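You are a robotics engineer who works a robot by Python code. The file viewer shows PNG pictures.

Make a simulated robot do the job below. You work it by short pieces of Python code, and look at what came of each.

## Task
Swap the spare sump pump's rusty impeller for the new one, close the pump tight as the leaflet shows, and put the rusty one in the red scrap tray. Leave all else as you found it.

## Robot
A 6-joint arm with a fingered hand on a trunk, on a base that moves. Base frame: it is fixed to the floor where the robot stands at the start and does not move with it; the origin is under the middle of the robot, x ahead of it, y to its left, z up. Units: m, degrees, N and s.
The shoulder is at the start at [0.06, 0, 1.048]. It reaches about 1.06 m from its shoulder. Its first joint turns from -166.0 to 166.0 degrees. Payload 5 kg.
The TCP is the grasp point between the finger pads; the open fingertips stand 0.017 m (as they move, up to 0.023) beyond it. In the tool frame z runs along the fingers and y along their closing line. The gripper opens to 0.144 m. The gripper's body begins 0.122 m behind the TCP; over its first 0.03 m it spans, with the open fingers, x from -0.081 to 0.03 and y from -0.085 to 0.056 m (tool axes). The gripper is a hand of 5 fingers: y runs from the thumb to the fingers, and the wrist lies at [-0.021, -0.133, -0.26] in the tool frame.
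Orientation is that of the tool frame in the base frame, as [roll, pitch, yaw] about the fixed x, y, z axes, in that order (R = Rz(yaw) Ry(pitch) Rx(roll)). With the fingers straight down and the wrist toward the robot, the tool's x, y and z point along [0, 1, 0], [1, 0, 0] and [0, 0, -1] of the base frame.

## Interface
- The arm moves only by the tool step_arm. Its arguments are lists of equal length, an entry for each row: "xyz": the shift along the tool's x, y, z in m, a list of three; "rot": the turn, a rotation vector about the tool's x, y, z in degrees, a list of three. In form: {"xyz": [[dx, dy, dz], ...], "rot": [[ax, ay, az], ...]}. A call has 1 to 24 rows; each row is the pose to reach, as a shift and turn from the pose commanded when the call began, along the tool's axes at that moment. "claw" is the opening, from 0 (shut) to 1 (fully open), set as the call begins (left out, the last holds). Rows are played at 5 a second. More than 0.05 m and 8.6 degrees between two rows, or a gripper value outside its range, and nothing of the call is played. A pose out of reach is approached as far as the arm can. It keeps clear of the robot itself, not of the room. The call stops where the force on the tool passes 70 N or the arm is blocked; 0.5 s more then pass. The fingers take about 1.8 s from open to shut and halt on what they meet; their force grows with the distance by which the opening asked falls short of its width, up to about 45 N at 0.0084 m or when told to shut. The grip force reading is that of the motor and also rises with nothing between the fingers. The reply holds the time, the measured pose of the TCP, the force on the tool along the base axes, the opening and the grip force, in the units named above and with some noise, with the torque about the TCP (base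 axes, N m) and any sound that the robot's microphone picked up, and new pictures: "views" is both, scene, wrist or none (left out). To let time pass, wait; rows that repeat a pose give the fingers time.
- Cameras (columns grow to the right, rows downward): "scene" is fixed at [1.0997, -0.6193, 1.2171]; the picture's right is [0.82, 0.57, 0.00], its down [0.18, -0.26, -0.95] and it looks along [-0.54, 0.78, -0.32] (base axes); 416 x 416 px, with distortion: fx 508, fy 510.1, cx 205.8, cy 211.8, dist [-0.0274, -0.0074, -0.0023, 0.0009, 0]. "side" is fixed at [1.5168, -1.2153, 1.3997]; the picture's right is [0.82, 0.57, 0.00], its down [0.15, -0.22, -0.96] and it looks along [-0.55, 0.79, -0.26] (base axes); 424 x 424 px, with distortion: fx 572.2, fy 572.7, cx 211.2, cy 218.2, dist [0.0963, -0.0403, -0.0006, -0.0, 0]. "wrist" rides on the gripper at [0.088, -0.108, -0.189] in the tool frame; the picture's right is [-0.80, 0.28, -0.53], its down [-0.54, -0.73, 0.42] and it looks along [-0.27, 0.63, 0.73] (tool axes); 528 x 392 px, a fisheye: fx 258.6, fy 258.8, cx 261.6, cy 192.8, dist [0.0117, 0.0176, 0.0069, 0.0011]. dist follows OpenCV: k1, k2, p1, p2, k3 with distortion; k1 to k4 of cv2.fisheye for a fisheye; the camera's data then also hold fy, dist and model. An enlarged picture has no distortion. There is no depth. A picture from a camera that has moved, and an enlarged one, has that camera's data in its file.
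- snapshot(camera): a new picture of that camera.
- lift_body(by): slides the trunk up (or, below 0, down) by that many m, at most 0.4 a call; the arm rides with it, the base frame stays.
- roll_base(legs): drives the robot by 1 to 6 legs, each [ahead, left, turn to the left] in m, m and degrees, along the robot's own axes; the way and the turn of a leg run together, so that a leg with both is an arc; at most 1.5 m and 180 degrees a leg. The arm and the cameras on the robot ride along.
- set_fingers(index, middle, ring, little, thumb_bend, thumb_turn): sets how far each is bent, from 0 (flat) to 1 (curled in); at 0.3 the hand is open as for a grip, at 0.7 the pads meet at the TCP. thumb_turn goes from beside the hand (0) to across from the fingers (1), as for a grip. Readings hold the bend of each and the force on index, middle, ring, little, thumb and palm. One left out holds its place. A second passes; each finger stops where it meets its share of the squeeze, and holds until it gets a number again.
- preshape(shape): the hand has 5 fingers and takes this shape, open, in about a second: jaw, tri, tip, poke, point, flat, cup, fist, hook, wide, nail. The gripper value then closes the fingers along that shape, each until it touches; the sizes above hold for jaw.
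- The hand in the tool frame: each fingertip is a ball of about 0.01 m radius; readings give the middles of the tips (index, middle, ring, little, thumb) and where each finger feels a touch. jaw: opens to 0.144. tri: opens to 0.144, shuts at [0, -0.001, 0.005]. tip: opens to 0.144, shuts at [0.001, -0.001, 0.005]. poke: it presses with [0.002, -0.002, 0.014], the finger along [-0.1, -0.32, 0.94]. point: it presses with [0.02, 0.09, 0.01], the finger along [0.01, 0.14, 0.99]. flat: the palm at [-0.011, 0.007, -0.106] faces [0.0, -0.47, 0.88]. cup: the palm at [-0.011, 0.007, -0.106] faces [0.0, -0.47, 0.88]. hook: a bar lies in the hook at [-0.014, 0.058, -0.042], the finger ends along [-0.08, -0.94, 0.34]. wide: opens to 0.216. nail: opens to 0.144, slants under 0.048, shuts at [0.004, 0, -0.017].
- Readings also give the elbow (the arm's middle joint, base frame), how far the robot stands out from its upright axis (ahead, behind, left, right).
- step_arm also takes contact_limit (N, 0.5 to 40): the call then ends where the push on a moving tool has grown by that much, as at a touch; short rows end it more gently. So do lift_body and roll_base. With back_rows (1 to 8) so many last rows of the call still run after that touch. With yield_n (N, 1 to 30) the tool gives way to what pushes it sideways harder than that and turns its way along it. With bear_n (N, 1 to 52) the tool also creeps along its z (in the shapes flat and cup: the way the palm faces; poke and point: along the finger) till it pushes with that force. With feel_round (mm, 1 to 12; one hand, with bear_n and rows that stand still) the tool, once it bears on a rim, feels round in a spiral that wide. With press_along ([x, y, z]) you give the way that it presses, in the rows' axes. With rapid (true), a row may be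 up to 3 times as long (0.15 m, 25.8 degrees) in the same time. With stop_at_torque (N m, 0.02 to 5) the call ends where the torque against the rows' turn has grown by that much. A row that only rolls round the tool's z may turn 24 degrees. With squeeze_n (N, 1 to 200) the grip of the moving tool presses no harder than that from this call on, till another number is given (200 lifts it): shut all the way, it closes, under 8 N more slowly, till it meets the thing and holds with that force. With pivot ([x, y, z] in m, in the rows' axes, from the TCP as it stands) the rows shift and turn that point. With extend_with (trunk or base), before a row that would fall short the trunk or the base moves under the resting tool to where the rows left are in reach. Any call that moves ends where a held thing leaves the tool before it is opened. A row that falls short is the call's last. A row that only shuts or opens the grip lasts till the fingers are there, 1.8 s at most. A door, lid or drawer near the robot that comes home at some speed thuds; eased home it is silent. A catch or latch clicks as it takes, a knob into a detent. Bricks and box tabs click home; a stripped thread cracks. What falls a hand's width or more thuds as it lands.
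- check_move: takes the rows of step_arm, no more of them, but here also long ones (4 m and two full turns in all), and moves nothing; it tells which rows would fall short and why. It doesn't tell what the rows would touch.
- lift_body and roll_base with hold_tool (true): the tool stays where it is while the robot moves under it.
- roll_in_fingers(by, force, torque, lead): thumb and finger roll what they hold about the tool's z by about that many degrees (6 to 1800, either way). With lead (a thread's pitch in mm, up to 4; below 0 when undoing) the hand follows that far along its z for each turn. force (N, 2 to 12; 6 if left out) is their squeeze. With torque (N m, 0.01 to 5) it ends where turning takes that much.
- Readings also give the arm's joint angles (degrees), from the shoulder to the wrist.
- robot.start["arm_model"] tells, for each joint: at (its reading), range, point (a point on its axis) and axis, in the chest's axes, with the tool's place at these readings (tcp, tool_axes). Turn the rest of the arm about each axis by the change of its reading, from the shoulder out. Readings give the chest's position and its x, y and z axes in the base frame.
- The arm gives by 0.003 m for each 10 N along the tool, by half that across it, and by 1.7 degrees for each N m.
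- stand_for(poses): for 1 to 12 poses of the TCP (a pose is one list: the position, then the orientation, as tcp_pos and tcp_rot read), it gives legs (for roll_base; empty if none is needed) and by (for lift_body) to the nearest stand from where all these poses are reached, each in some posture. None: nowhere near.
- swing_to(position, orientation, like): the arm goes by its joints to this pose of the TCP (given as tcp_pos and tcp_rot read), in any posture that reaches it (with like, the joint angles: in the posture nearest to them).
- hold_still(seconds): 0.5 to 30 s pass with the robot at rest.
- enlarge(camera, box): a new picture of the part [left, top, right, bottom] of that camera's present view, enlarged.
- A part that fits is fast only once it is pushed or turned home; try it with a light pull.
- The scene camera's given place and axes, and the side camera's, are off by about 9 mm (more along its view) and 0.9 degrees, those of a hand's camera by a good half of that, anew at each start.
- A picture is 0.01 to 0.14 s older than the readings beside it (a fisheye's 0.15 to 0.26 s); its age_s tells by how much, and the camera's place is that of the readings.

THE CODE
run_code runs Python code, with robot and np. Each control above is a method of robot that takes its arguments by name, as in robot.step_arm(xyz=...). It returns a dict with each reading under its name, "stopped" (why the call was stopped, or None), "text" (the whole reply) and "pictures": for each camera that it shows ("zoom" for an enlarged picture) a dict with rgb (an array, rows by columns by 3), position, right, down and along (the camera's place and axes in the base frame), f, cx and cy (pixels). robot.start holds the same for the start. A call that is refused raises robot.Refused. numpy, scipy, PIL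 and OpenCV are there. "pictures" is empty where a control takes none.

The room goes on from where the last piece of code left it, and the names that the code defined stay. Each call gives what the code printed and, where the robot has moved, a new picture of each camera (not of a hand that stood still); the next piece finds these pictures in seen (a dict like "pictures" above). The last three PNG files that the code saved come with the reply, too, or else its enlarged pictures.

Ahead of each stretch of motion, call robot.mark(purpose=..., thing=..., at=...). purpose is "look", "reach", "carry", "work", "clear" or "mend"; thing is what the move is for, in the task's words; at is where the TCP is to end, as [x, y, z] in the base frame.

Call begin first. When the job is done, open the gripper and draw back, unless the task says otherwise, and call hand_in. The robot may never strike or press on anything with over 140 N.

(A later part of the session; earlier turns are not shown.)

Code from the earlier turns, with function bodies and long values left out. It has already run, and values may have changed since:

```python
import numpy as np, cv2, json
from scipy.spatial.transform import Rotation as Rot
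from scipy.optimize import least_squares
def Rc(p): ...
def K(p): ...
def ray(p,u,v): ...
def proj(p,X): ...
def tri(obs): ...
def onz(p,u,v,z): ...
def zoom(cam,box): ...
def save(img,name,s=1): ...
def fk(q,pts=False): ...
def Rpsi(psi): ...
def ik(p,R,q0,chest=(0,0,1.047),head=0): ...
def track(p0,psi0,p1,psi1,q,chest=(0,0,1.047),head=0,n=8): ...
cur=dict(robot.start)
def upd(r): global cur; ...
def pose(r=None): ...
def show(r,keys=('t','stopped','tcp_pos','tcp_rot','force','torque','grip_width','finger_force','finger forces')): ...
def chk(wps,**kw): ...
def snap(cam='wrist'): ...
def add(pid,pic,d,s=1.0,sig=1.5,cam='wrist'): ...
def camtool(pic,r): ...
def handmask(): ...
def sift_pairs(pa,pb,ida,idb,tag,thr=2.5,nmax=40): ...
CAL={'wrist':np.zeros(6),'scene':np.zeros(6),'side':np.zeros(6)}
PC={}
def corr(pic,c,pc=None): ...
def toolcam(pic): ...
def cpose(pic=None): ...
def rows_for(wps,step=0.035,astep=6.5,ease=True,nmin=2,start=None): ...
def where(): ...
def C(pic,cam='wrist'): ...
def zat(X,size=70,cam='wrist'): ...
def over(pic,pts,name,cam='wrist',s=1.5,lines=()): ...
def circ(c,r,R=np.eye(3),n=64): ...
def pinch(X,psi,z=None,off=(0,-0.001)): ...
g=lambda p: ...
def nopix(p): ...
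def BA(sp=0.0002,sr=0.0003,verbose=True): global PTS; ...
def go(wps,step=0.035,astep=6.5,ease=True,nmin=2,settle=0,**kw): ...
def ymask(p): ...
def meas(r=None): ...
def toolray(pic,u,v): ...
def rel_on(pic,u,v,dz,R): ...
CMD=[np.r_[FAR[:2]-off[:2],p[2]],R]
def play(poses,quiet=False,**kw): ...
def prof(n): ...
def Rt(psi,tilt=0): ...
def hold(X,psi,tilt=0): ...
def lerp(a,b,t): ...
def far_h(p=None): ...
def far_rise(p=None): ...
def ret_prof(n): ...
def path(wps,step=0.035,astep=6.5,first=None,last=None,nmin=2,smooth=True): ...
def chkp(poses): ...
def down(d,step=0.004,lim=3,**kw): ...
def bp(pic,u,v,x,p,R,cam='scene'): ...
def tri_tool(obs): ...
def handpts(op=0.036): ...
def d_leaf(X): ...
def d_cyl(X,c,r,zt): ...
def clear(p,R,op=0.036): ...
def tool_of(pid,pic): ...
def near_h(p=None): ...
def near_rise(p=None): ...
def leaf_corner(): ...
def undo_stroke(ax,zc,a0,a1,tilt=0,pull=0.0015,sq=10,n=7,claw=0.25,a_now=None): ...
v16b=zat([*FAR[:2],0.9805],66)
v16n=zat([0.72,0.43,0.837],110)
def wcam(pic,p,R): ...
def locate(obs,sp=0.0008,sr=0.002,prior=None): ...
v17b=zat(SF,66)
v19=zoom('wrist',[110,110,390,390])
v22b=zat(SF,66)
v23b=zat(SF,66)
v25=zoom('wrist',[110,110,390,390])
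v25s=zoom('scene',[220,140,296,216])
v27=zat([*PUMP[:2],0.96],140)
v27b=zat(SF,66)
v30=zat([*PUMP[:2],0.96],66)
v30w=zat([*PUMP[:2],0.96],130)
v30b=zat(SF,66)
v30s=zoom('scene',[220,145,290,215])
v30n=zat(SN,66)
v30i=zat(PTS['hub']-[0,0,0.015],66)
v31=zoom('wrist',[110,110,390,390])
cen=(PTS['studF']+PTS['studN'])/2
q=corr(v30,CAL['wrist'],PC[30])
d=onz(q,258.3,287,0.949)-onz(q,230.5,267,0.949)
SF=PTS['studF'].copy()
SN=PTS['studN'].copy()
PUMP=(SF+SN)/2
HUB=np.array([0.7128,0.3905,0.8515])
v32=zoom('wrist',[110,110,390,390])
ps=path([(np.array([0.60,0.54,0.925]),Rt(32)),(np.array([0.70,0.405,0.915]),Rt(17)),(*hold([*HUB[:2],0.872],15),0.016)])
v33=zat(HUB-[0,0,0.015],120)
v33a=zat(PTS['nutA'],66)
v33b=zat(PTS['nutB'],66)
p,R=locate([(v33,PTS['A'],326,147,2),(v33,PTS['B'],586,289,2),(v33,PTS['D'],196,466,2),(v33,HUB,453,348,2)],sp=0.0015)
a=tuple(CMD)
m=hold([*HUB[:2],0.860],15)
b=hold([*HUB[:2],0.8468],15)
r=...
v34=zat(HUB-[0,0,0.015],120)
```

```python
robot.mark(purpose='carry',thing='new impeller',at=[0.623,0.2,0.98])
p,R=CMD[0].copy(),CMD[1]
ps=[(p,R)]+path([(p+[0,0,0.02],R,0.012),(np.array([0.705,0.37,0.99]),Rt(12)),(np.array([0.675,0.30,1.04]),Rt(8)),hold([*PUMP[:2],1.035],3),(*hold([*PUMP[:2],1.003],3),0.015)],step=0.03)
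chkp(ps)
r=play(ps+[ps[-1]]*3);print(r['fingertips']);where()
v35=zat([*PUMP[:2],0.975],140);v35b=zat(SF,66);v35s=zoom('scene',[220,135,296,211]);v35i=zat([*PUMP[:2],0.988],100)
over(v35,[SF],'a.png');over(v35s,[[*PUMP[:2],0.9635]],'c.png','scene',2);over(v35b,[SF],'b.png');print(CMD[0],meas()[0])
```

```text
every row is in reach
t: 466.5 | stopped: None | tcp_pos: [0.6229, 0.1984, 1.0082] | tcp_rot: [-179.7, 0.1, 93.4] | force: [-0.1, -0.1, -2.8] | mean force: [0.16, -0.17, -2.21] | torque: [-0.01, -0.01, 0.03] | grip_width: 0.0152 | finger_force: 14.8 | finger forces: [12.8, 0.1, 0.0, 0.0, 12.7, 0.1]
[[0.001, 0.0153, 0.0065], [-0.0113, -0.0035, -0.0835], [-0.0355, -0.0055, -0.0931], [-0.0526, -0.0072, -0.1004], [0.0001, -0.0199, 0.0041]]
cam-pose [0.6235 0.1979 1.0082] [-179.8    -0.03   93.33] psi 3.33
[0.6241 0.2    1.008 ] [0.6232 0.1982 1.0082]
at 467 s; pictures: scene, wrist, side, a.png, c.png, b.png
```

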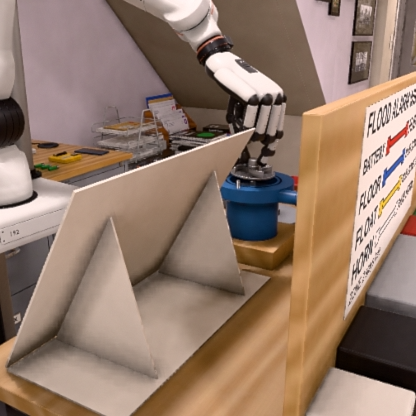

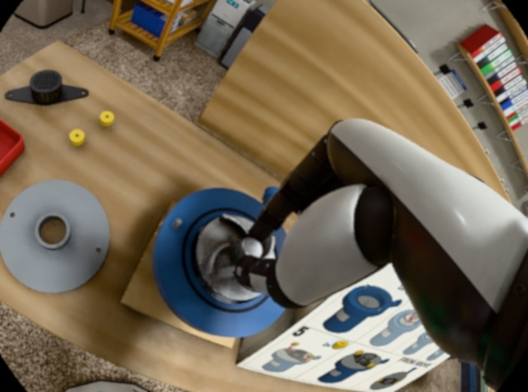

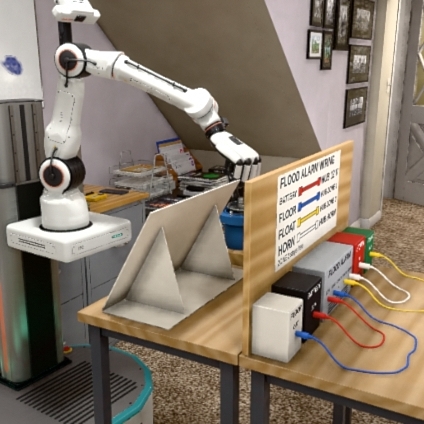

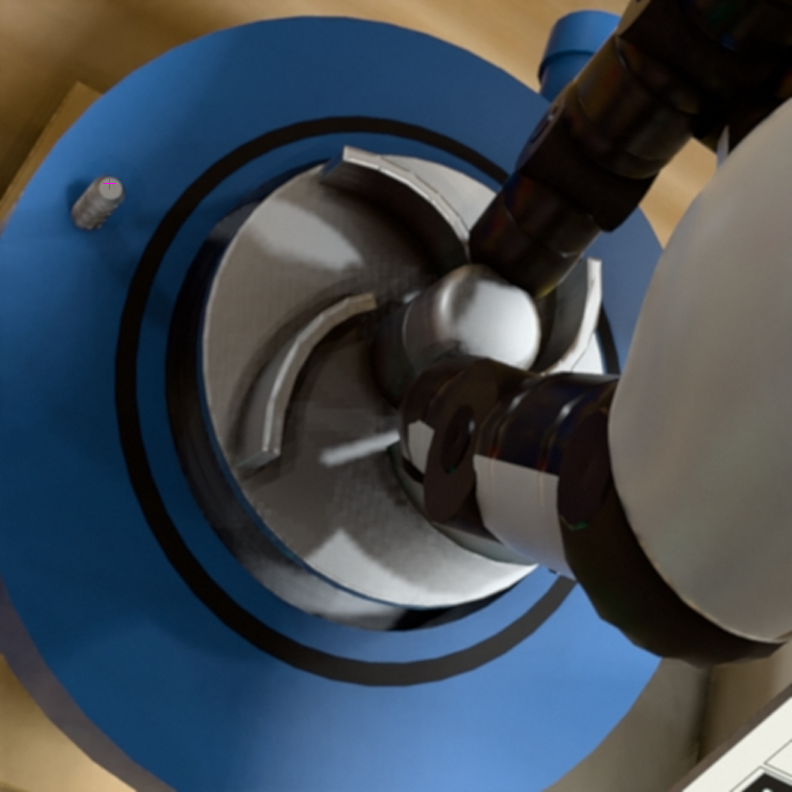

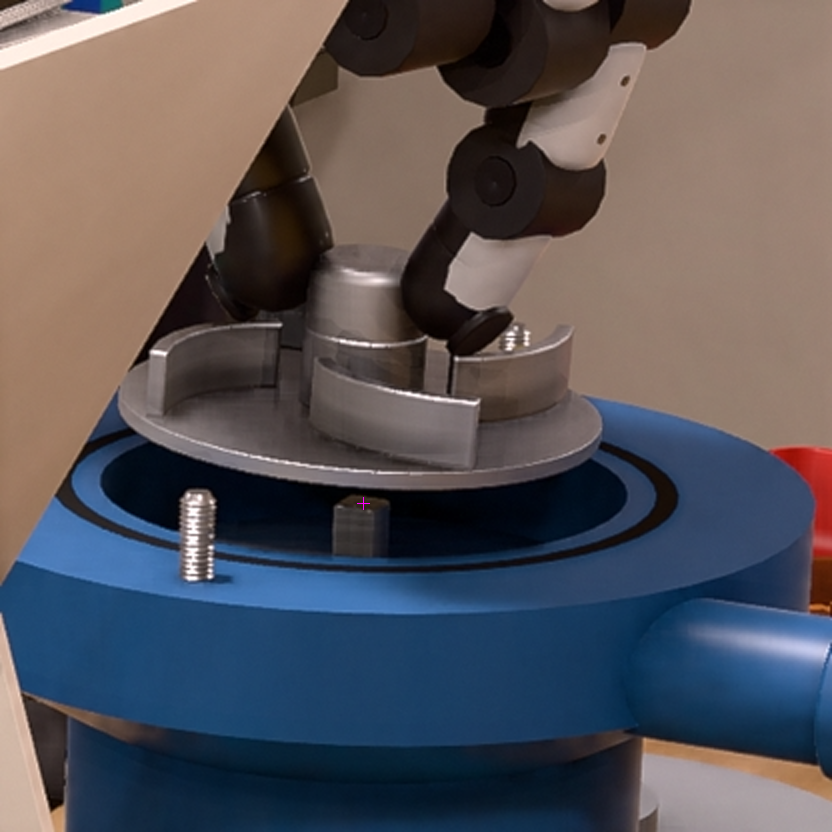

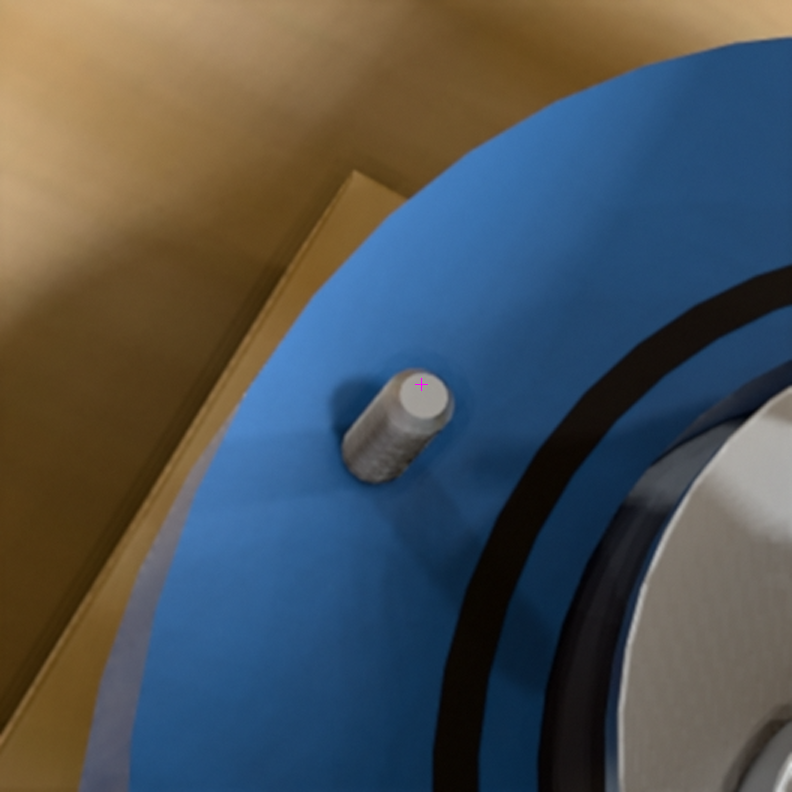

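```python
from scipy.ndimage import map_coordinates,gaussian_filter
def edges(pic,camp,curve,rng=6,sign=0,minc=4,ch=None):
    im=pic['rgb'].astype(float);g=gaussian_filter(im.mean(2) if ch is None else im@np.array(ch,float),1.0)
    uv=proj(camp,curve);t=np.gradient(uv,axis=0);t/=np.linalg.norm(t,axis=1)[:,None];n=np.c_[t[:,1],-t[:,0]]
    c=uv.mean(0);n*=np.sign(((uv-c)*n).sum(1).mean())
    s=np.arange(-rng,rng+.01,.25);out=[]
    for p,nn in zip(uv,n):
        P=p+s[:,None]*nn
        if P.min()<2 or P.max()>g.shape[0]-3: continue
        d=np.gradient(map_coordinates(g,[P[:,1],P[:,0]],order=1),s);d=np.abs(d) if sign==0 else d*sign
        i=np.argmax(d)
        if d[i]>minc and 1<i<len(s)-2: out.append(P[i])
    return np.array(out)
def circ_res(camp,uv,c,r,n=np.array([0,0,1.])):
    o=np.array(camp['position']);d=np.c_[(uv[:,0]-camp['cx'])/camp['f'],(uv[:,1]-camp['cy'])/camp['f'],np.ones(len(uv))]@Rc(camp).T
    X=o+d*(((np.array(c)-o)@n)/(d@n))[:,None];return np.linalg.norm(X-c,axis=1)-r
ZF=0.9666
q27=corr(v27,CAL['wrist'],PC[27]);q30=corr(v30w,CAL['wrist'],PC[30]);qs=C(v30s,'scene')
ER=[]
for pic,q in((v27,q27),(v30w,q30),(v30s,qs)):
    for k,(r0,sg) in enumerate(((0.0505,-1),(0.054,1))):
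        e=edges(pic,q,circ([*PUMP[:2],ZF],r0,n=90),rng=6 if pic is not v30s else 3,sign=sg,minc=3,ch=[0,.4,.6]);ER.append((q,e,k));print(len(e))
def f(x): return np.concatenate([circ_res(q,e,x[:3],x[3+k])/(0.0002 if q is not qs else 0.0005) for q,e,k in ER])
s=least_squares(f,np.r_[PUMP[:2],ZF,0.0505,0.054],loss='cauchy',x_scale=1e-3);print(s.x,np.median(np.abs(s.fun)),PUMP)
RING=s.x.copy()
over(v35,[],'a.png',lines=[circ(RING[:3],RING[3]),circ(RING[:3],RING[4])])
```

```text
51
36
56
43
69
65
[0.6229 0.2005 0.9667 0.0519 0.0556] 0.6678403656292069 [0.6228 0.2004 0.9813]
at 467 s; pictures: a.png
```

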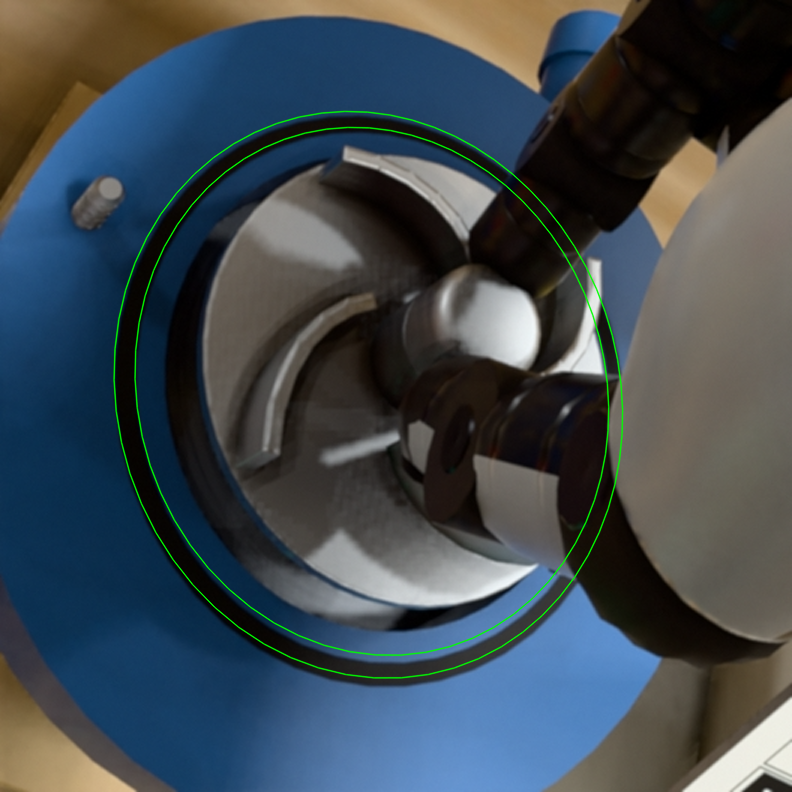

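```python
def locate2(obs,ringpic=None,sp=0.0008,sr=0.002,prior=None):
    p0,R0=prior or meas()
    p,R=locate(obs,sp,sr,(p0,R0))
    if ringpic is None: return p,R
    q=wcam(ringpic,p,R);E=[edges(ringpic,q,circ(RING[:3],RING[3+k],n=90),rng=4,sign=sg,minc=3,ch=[0,.4,.6]) for k,sg in((0,-1),(1,1))]
    def f(x):
        p=p0+x[:3];R=Rot.from_rotvec(x[3:]).as_matrix()@R0;q=wcam(ringpic,p,R)
        return np.concatenate([(proj(wcam(pic,p,R),X)[0]-[u/1.5,v/1.5])/s for pic,X,u,v,s in obs]+[circ_res(q,E[k],RING[:3],RING[3+k])/0.0005 for k in(0,1)]+[x[:3]/sp,x[3:]/sr])
    s=least_squares(f,np.r_[p-p0,Rot.from_matrix(R@R0.T).as_rotvec()],x_scale=1e-3,loss='soft_l1');x=s.x
    print('ring',[len(e) for e in E],'dp',x[:3].round(4),'dr',np.degrees(x[3:]).round(2),s.fun[:2*len(obs)].round(1))
    return p0+x[:3],Rot.from_rotvec(x[3:]).as_matrix()@R0
p35,R35=locate2([(v35b,SF,424,396,1),(v35b,PTS['blockC'],355,171,2)],v35)
qw=wcam(v35,p35,R35);qs=C(v35s,'scene')
def imp_model(x):
    c=x[:3];R=Rot.from_rotvec([x[3],x[4],0]).as_matrix()@Rot.from_euler('z',x[5]).as_matrix();rv,zv,rd=x[6:9]
    tips={k:c+R@np.array([rv*np.cos(a),rv*np.sin(a),zv]) for k,a in zip('BADC',np.radians([0,90,180,270]))}
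    return c,R,tips,rd
def fit_imp(qw,qs,wo,so,rim=None,x0=None):
    def f(x):
        c,R,t,rd=imp_model(x)
        r=[(proj(qw,t[k])[0]-np.array(uv)/1.5)/1.0 for k,uv in wo.items()]+[(proj(qs,t[k])[0]-np.array(uv)/2)/1.0 for k,uv in so.items()]
        if rim: r+=[circ_res(q,e,c,rd,R[:,2])/sg for q,e,sg in rim]
        r.append([(x[6]-0.0407)/0.001,(x[7]-0.0115)/0.002,(x[8]-0.0415)/0.001])
        return np.concatenate(r)
    s=least_squares(f,x0 if x0 is not None else np.r_[PUMP[:2],0.981,0,0,np.radians(-29),0.0407,0.0115,0.0415],x_scale=1e-3,loss='soft_l1');x=s.x
    print('centre-pump',(x[:2]-RING[:2]).round(4),'z',x[2].round(4),'tilt',np.degrees(x[3:5]).round(2),'ang',np.degrees(x[5]).round(2),x[6:],s.fun[:2*(len(wo)+len(so))].round(1));return x
wo=dict(A=(348,151),B=(596,261),D=(272,455));so=dict(C=(157,350),B=(475,401),A=(569,328))
x=fit_imp(qw,qs,wo,so)
c,R,t,rd=imp_model(x)
over(v35s,list(t.values()),'c.png','scene',2,lines=[circ(c,rd,R)])
def over2(pic,q,pts,name,lines=(),s=1.5):
    im=cv2.resize(np.ascontiguousarray(pic['rgb']),None,fx=s,fy=s,interpolation=cv2.INTER_CUBIC)
    for X in pts:
        u,v=(proj(q,X)[0]+.5)*s-.5;cv2.drawMarker(im,(int(round(u)),int(round(v))),(255,0,255),cv2.MARKER_CROSS,12,1)
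    for Ln in lines:
        uv=(proj(q,Ln)+.5)*s-.5;cv2.polylines(im,[(uv*16).astype(np.int32)],False,(0,255,0),1,cv2.LINE_AA,4)
    save(im,name)
over2(v35,qw,list(t.values()),'a.png',[circ(c,rd,R),circ(RING[:3],RING[4])])
```

```text
locate dp [0.0009 0.0006 0.0004] dr [ 0.02 -0.   -0.02] res [ 0.  -0.2 -0.1 -0. ]
ring [71, 74] dp [ 0.0013  0.0006 -0.0002] dr [-0.04  0.    0.06] [-0.2  0.3 -0.2 -0.2]
centre-pump [-0.0019  0.0006] z 0.9811 tilt [-0.76  3.4 ] ang -31.84 [0.0409 0.0115 0.0415] [-0.6  1.8  0.3  0.2  0.1 -2.  -1.7  0.3  1.9 -0.1 -0.2 -0.4]
at 467 s; pictures: c.png, a.png
```

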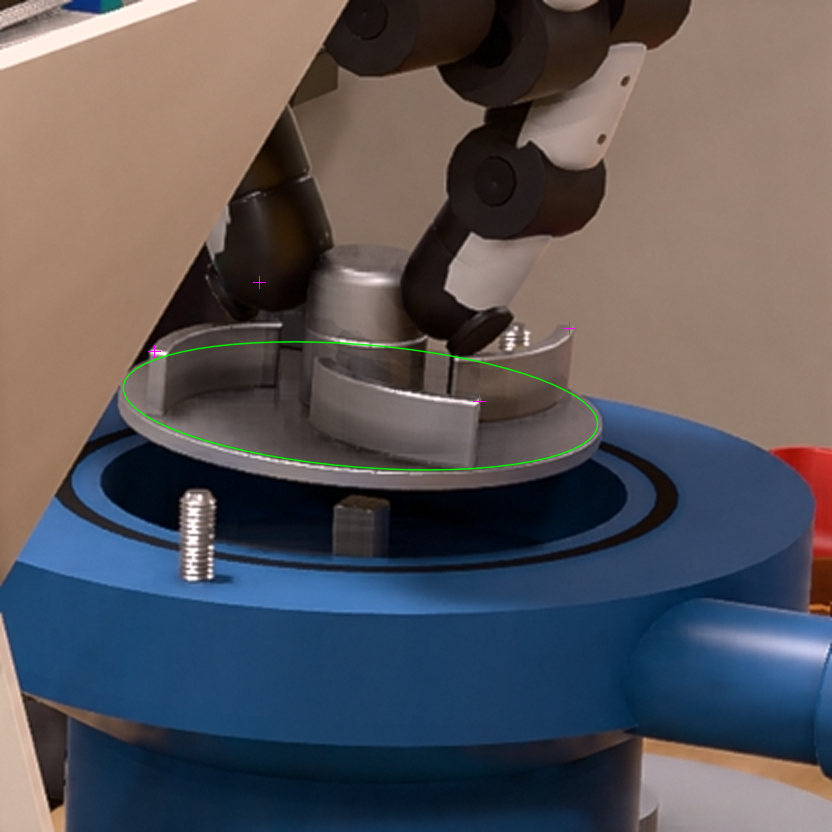

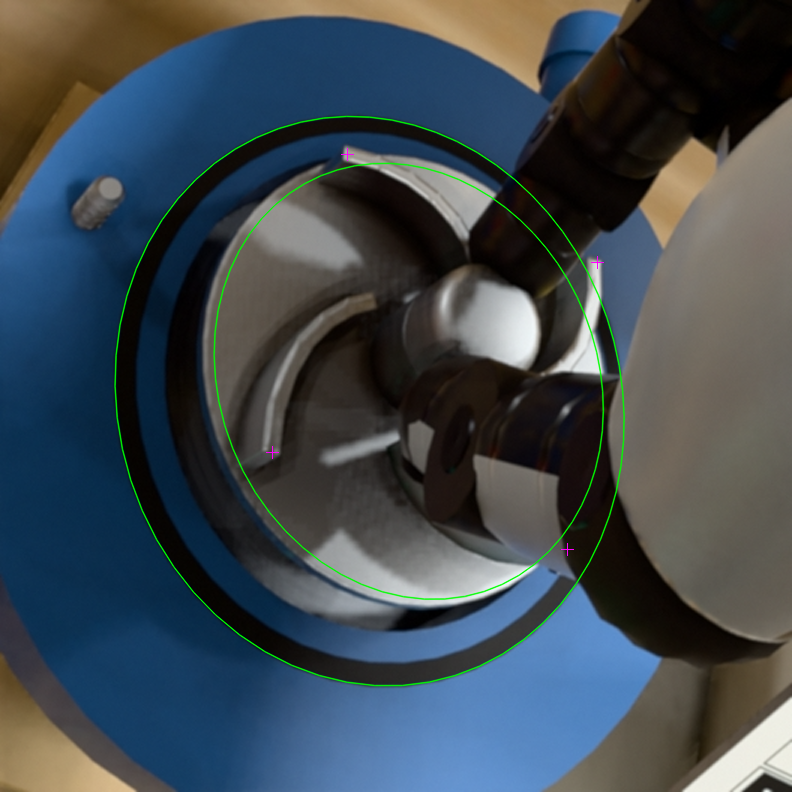

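```python
rw=np.array([(204,340),(213,280),(240,228),(275,192),(400,155),(450,167),(215,430),(250,502),(300,560),(360,595),(430,606),(490,592)])/1.5
rs=np.array([(118.5,397),(603.5,425),(400,476),(250,458),(520,464),(160,429)])/2
x=fit_imp(qw,qs,wo,so,rim=[(qw,rw,0.0003),(qs,rs[:2],0.00015),(qs,rs[2:],0.001)],x0=x)
c,R,t,rd=imp_model(x)
over2(v35,qw,list(t.values()),'a.png',[circ(c,rd,R)]);over2(v35s,qs,list(t.values())+[np.r_[RING[:2],0.9633]],'c.png',[circ(c,rd,R)],2)
x35=x.copy()
# same model on the rusty one as first seen
def f(y):
    xx=np.r_[y[:3],0,0,y[3],x35[6:]];_,_,t,_=imp_model(xx)
    q=C(v25s,'scene')
    return np.concatenate([proj(q27,t[k])[0]-np.array(uv)/1.5 for k,uv in dict(A=(357,164),B=(573,288),D=(249,427)).items()]+[proj(q,t['A'])[0]-np.array((559,418))/2])
s=least_squares(f,np.r_[PUMP[:2],0.952,-.5],x_scale=1e-3);print(s.x[:2]-RING[:2],s.x[2],np.degrees(s.x[3]),s.fun.round(1))
```

```text
centre-pump [-0.0021  0.0013] z 0.9812 tilt [0.45 3.17] ang -31.91 [0.0408 0.0118 0.0427] [-0.2  0.3 -1.3  0.2 -0.5 -3.1 -1.3  1.2  1.6 -0.8 -0.2 -3.9]
[-0.     -0.0005] 0.9527742971378215 -29.662584665464358 [-1.4  2.7  1.3 -0.4 -0.  -1.4  0.7 -0.5]
at 467 s; pictures: a.png, c.png
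```

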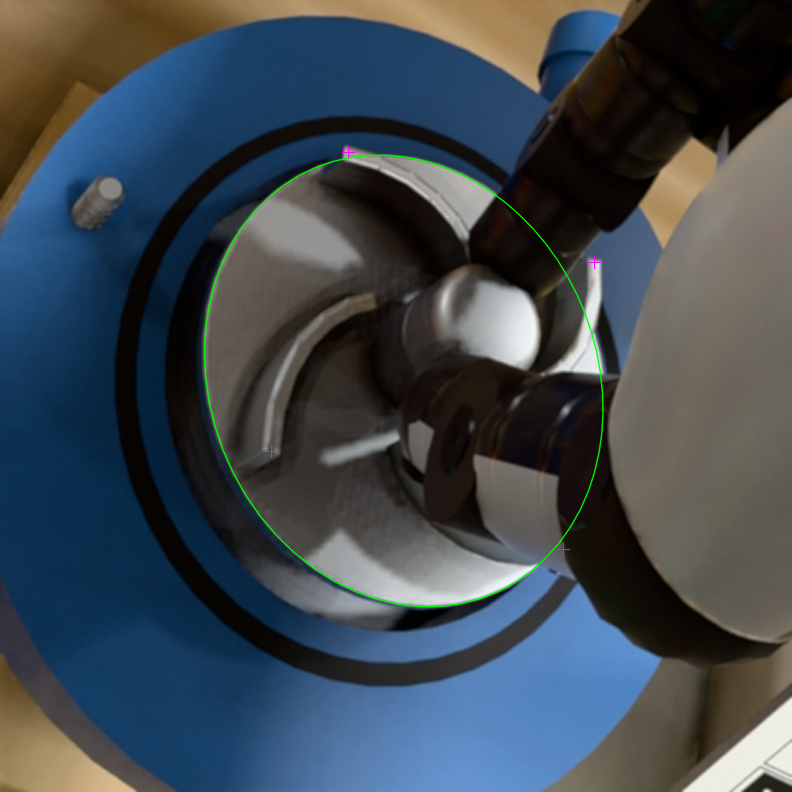

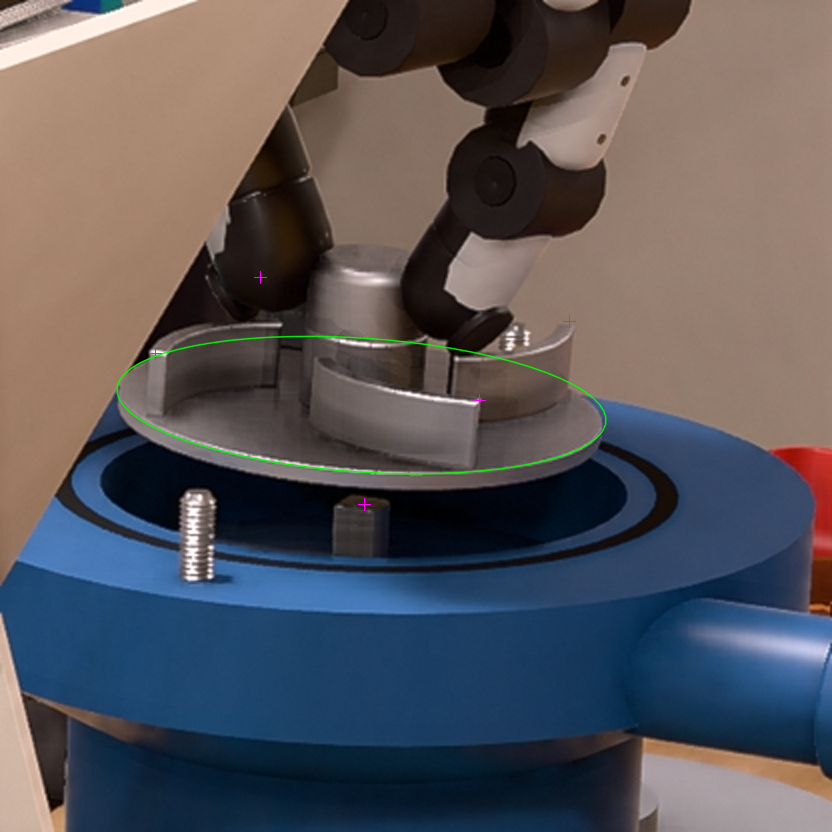

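```python
def moved(T,pivot,dR,dp):
    p,R=T;return pivot+dR@(p-pivot)+dp,dR@R
CMD[0],CMD[1]=p35.copy(),R35.copy()
piv=np.r_[RING[:2]+[-0.0017,0.001],0.9782]
dR=Rot.from_euler('z',2.8,degrees=True).as_matrix()@Rot.from_rotvec(np.radians([-0.1,-3.3,0])).as_matrix()
a=tuple(CMD);b=moved(a,piv,dR,np.r_[RING[:2]-piv[:2],-0.012])
r=play([lerp(a,b,t) for t in(.3,.7,1,1,1,1)]);print(r['fingertips']);where()
v36=zat([*PUMP[:2],0.97],140);v36b=zat(SF,66);v36s=zoom('scene',[220,135,296,211])
over(v36,[SF],'a.png');over(v36s,[],'c.png','scene',2);over(v36b,[SF],'b.png');print(CMD[0],meas()[0])
```

```text
t: 467.8 | stopped: None | tcp_pos: [0.6255, 0.198, 0.9969] | tcp_rot: [176.7, 0.4, 96.0] | force: [-0.3, -0.8, -2.0] | mean force: [0.25, 0.15, -2.38] | torque: [0.0, 0.02, 0.01] | grip_width: 0.0152 | finger_force: 15.0 | finger forces: [12.7, 0.1, 0.0, 0.0, 12.7, 0.0]
[[0.001, 0.0153, 0.0065], [-0.0113, -0.0035, -0.0835], [-0.0355, -0.0055, -0.0931], [-0.0526, -0.0072, -0.1004], [0.0001, -0.0199, 0.0041]]
cam-pose [0.6252 0.1968 0.9967] [176.62   0.39  96.07] psi 6.07
[0.6246 0.1979 0.9962] [0.6254 0.1974 0.9968]
at 468 s; pictures: scene, wrist, side, a.png, c.png, b.png
```

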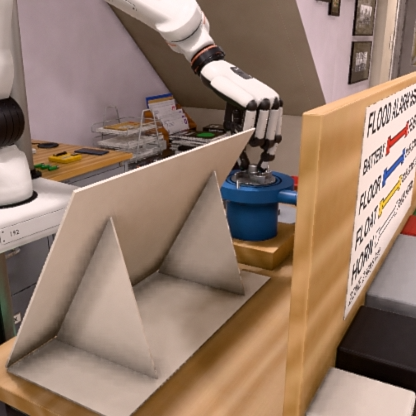

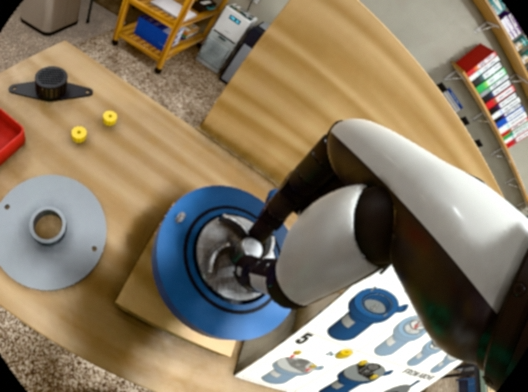

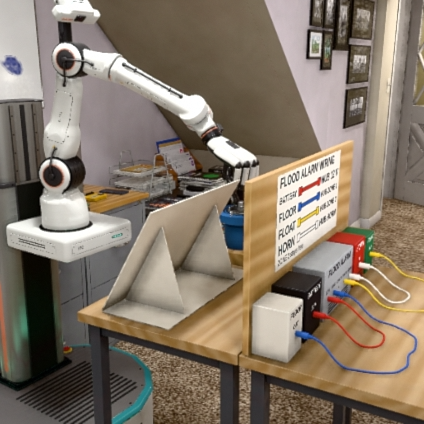

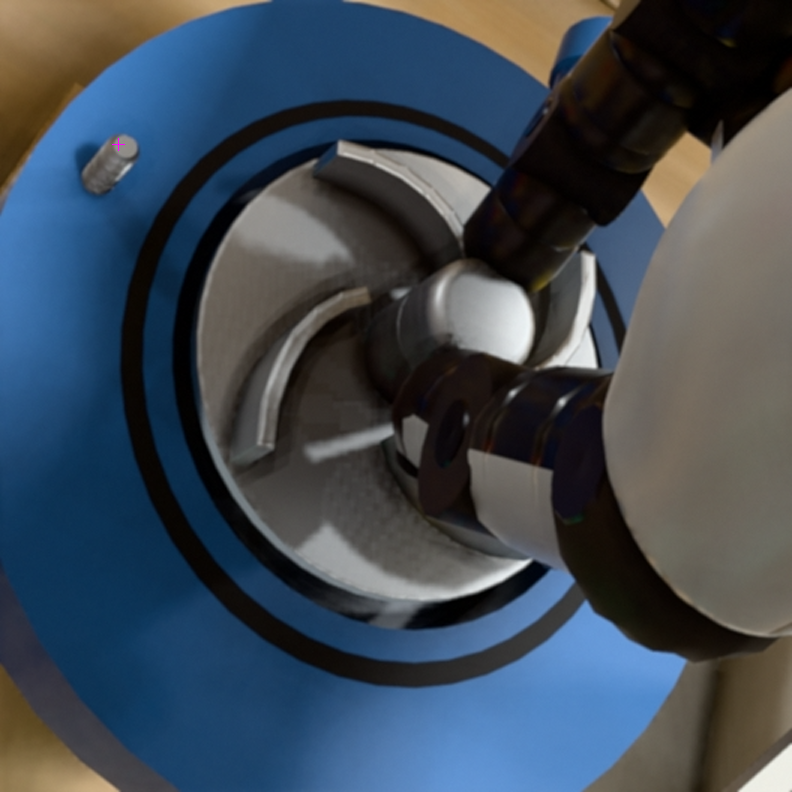

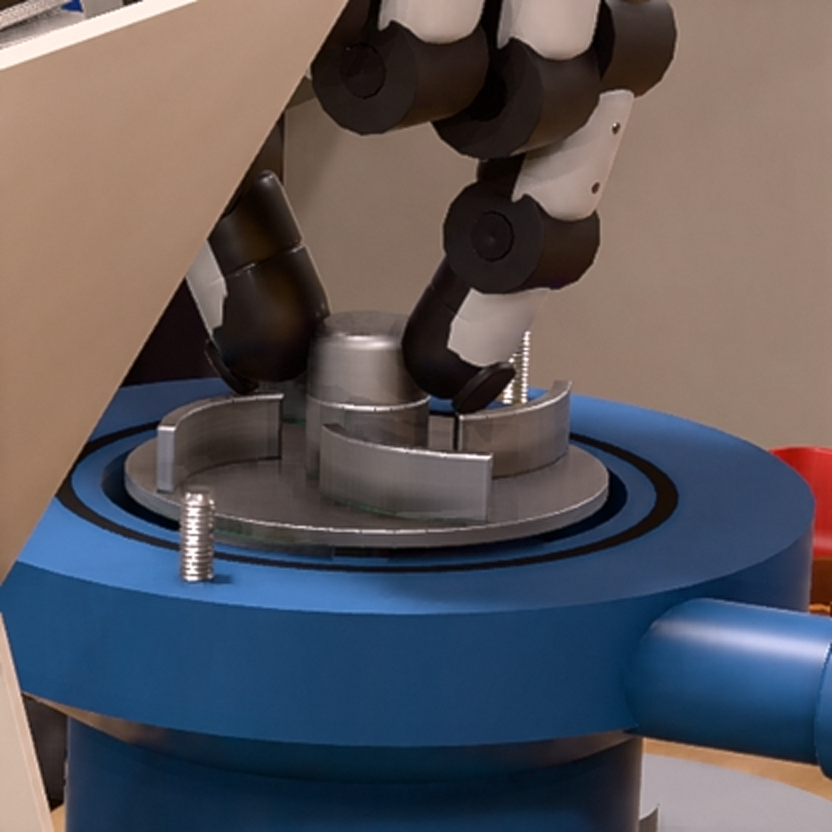

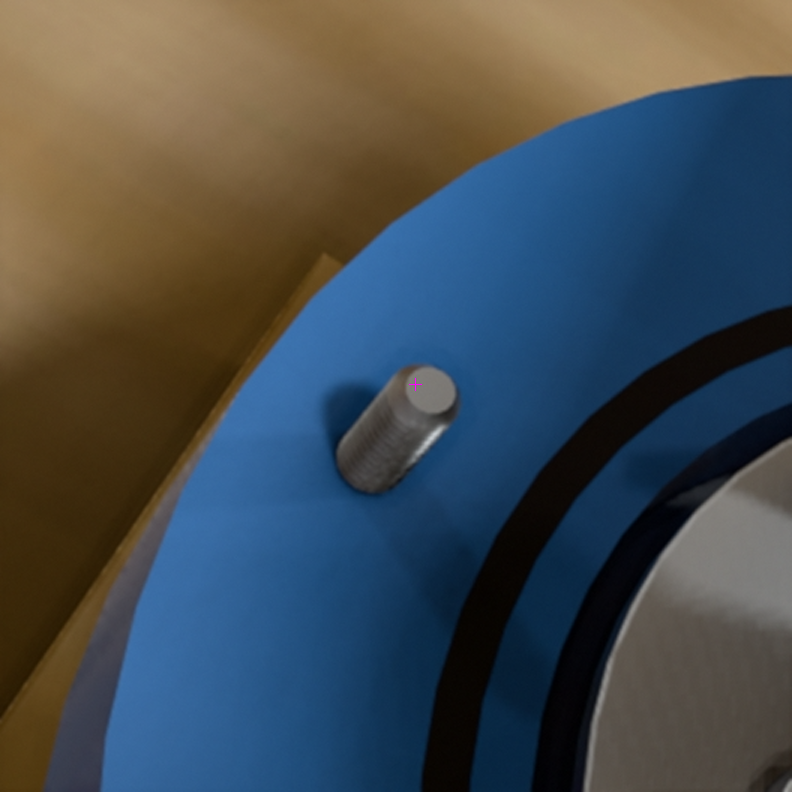

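```python
p36,R36=locate2([(v36b,SF,431,390,1),(v36b,PTS['blockC'],325,254,2)],v36)
qw=wcam(v36,p36,R36);qs=C(v36s,'scene')
wo=dict(A=(341,146),B=(590,255),D=(266,448));so=dict(C=(166,428),B=(488,457),A=(568,383))
rw36=np.array([(197,340),(206,275),(233,223),(268,187),(393,149),(443,161),(208,424),(243,496),(293,553),(353,588),(423,600),(483,586)])/1.5
rs36=np.array([(125,470),(608,479),(400,533),(250,519),(520,520)])/2
x0=x35.copy();x0[2]-=0.012;x0[3:5]=0
x=fit_imp(qw,qs,wo,so,rim=[(qw,rw36,0.0003),(qs,rs36[:2],0.00015),(qs,rs36[2:],0.001)],x0=x0)
c,R,t,rd=imp_model(x)
over2(v36,qw,list(t.values()),'a.png',[circ(c,rd,R),circ(RING[:3],0.046)]);over2(v36s,qs,list(t.values()),'c.png',[circ(c,rd,R),circ(RING[:3],0.046)],2)
```

```text
locate dp [-0.0005  0.0007 -0.0003] dr [0.01 0.04 0.02] res [-0.  -0.1 -0.4  0.2]
ring [71, 70] dp [-0.0002  0.0007 -0.0003] dr [-0.05  0.04  0.14] [-0.7  0.3 -0.5  0.2]
centre-pump [-0.0001  0.0007] z 0.9698 tilt [ 0.07 -0.38] ang -29.17 [0.0407 0.0115 0.0426] [-0.4  0.2 -2.1  0.4 -1.5 -2.6 -1.3  0.5  1.6 -1.4 -1.6 -2.6]
at 468 s; pictures: a.png, c.png
```

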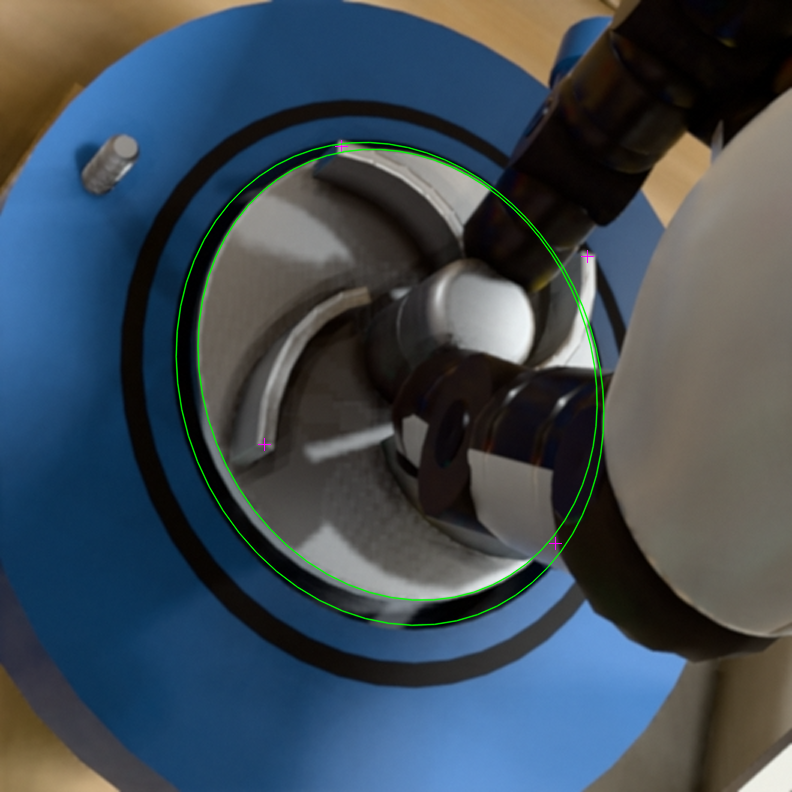

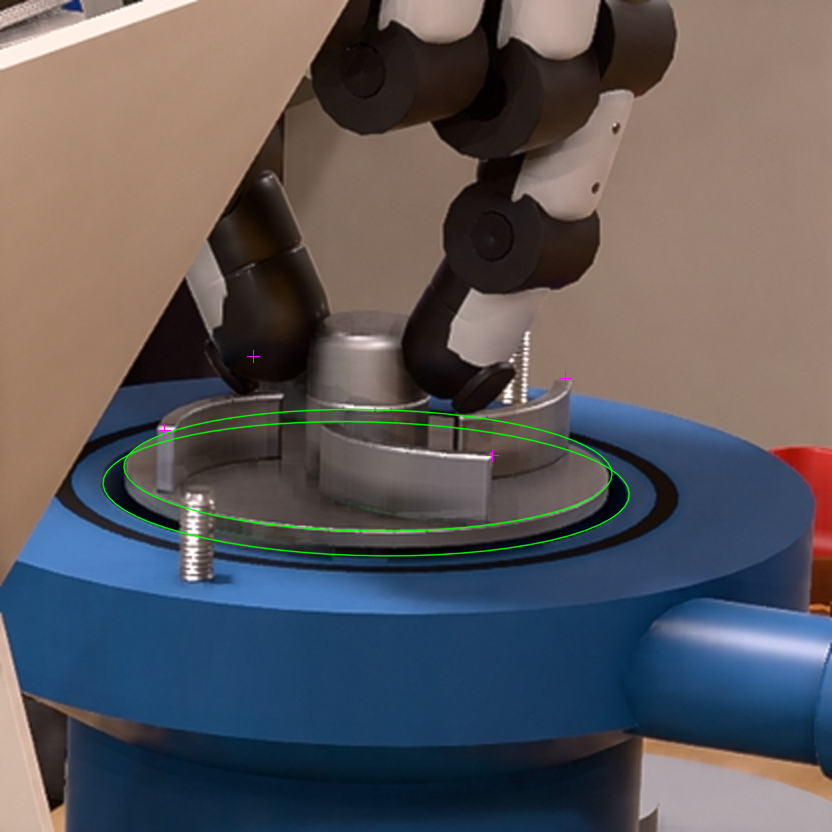

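```python
p,R=CMD[0].copy(),CMD[1];z0=meas()[0][2]
p1=p+[0,-0.0006,0]
r=play([(p1-[0,0,z],R) for z in np.linspace(0.0015,0.0195,10)],contact_limit=4.5);where();print('went',z0-meas()[0][2],r['fingertips'])
v37=zat([*PUMP[:2],0.96],140);v37s=zoom('scene',[220,140,296,216])
over(v37,[],'a.png');over(v37s,[],'c.png','scene',2)
```

```text
t: 470.5 | stopped: stopped in row 10: the force on the tool changed by as much as was asked; the commanded pose now lies on the row's line, as far along as the tool got | tcp_pos: [0.6249, 0.1969, 0.9809] | tcp_rot: [176.8, 0.4, 96.0] | force: [-0.1, 0.2, -0.4] | mean force: None | torque: [-0.01, 0.03, -0.04] | grip_width: 0.0152 | finger_force: 15.6 | finger forces: [13.1, 0.1, 0.1, 0.0, 13.3, 0.1]
cam-pose [0.6252 0.1975 0.9807] [176.71   0.4   96.03] psi 6.03
went 0.015992389045543787 [[0.001, 0.0153, 0.0065], [-0.0113, -0.0035, -0.0835], [-0.0355, -0.0055, -0.0931], [-0.0526, -0.0072, -0.1004], [0.0001, -0.0199, 0.0041]]
at 470 s; pictures: scene, wrist, side, a.png, c.png
```

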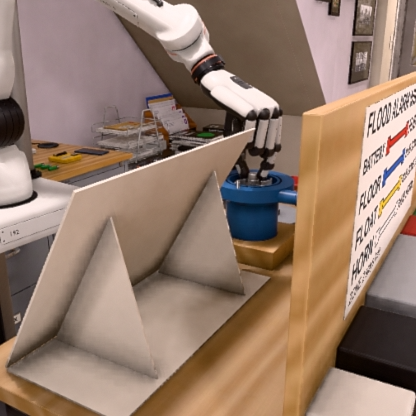

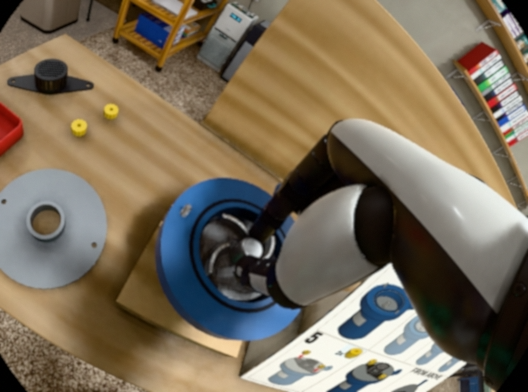

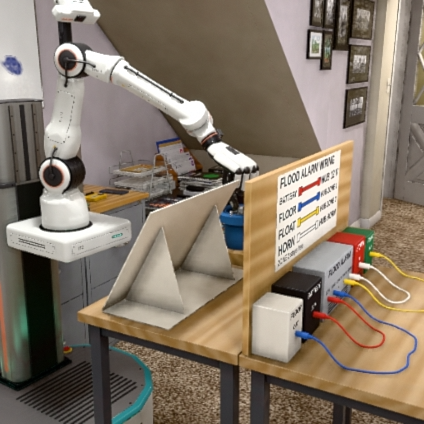

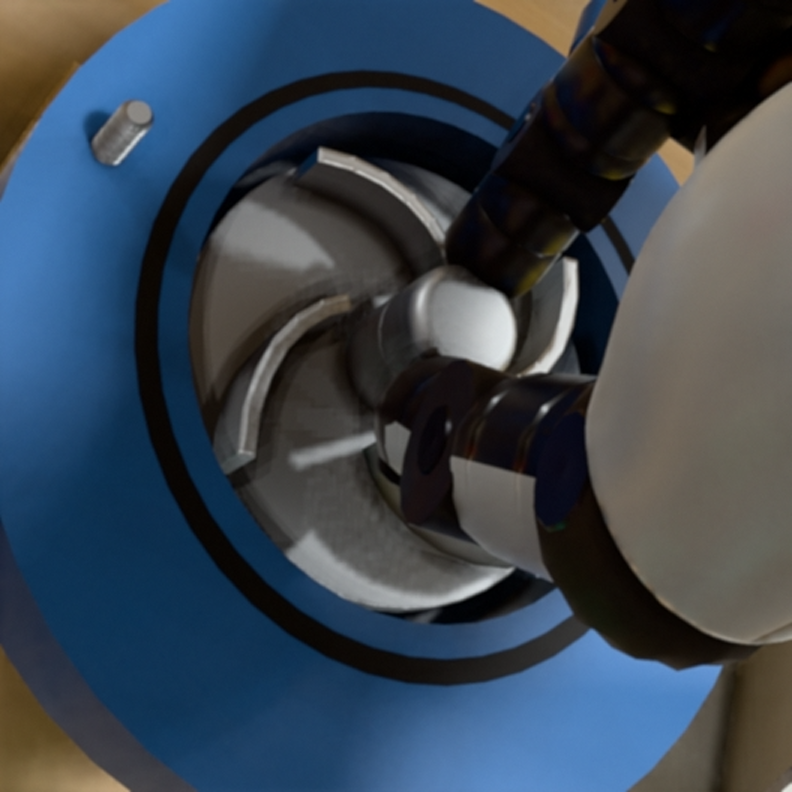

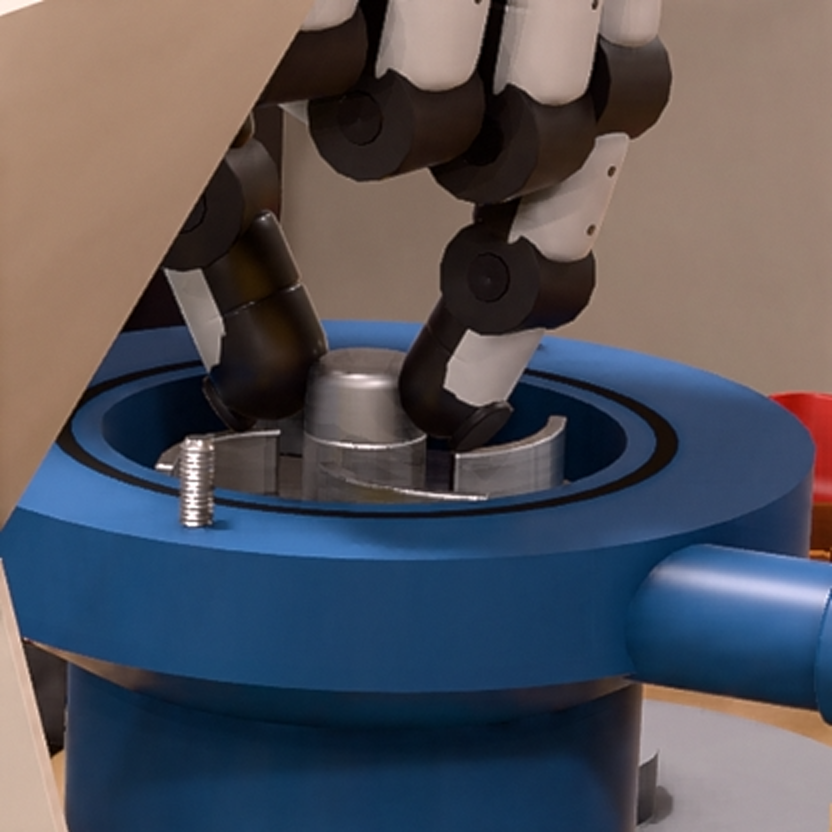

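```python
robot.mark(purpose='clear',thing='new impeller',at=[0.622,0.2,1.04])
p,R=CMD[0].copy(),CMD[1]
r=play([(p,R),(p+[0,0,0.003],R),(p+[0,0,0.018],R),(p+[-0.002,0.004,0.042],Rt(7)),(p+[-0.004,0.01,0.056],Rt(8))],claw=0.27)
robot.mark(purpose='reach',thing='pump cover',at=[0.556,0.4,0.84])
r=upd(robot.preshape(shape='tri'))
v38=zat([*PUMP[:2],0.96],130);v38s=zoom('scene',[220,140,296,216])
ps=path([(np.array([0.58,0.34,1.03]),Rt(14)),(np.array([0.558,0.398,0.96]),Rt(17)),(np.r_[0.556,0.401,0.90],Rt(17)),(np.r_[0.556,0.401,0.864],Rt(17),0.018)])
chkp(ps)
r=play(ps+[ps[-1]]*3,claw=0.44);print(r['fingertips']);where()
v39=zat([0.556,0.401,0.839],90);v39b=zat([0.535,0.465,0.826],66)
over(v38,[],'b.png');over(v39,[],'a.png',lines=[circ([0.556,0.401,0.8394],0.024),circ([0.556,0.401,0.8394],0.0195)]);over(v38s,[],'c.png','scene',2);print(CMD[0],meas()[0])
```

```text
t: 473.1 | stopped: None | tcp_pos: [0.6217, 0.2077, 1.0351] | tcp_rot: [-180.0, -0.1, 97.8] | force: [-0.4, -0.2, 0.5] | mean force: None | torque: [0.01, 0.02, -0.02] | grip_width: 0.0413 | finger_force: 0.1 | finger forces: [0.0, 0.0, 0.1, 0.0, 0.1, 0.1]
every row is in reach
t: 477.2 | stopped: None | tcp_pos: [0.5565, 0.4007, 0.8629] | tcp_rot: [180.0, -0.1, 107.0] | force: [0.2, 0.3, 1.0] | mean force: [-0.16, -0.1, -0.03] | torque: [-0.01, 0.05, -0.01] | grip_width: 0.0635 | finger_force: 0.0 | finger forces: [0.1, 0.0, 0.0, 0.0, 0.1, 0.0]
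[[0.0118, 0.0422, 0.0049], [-0.0128, 0.0417, 0.0049], [-0.0346, -0.0096, -0.078], [-0.0516, -0.0123, -0.0861], [-0.0002, -0.0434, 0.0046]]
cam-pose [0.5568 0.4013 0.8624] [179.95   0.03 107.12] psi 17.12
[0.556 0.401 0.864] [0.5566 0.401  0.8627]
at 477 s; pictures: scene, wrist, side, b.png, a.png, c.png
```

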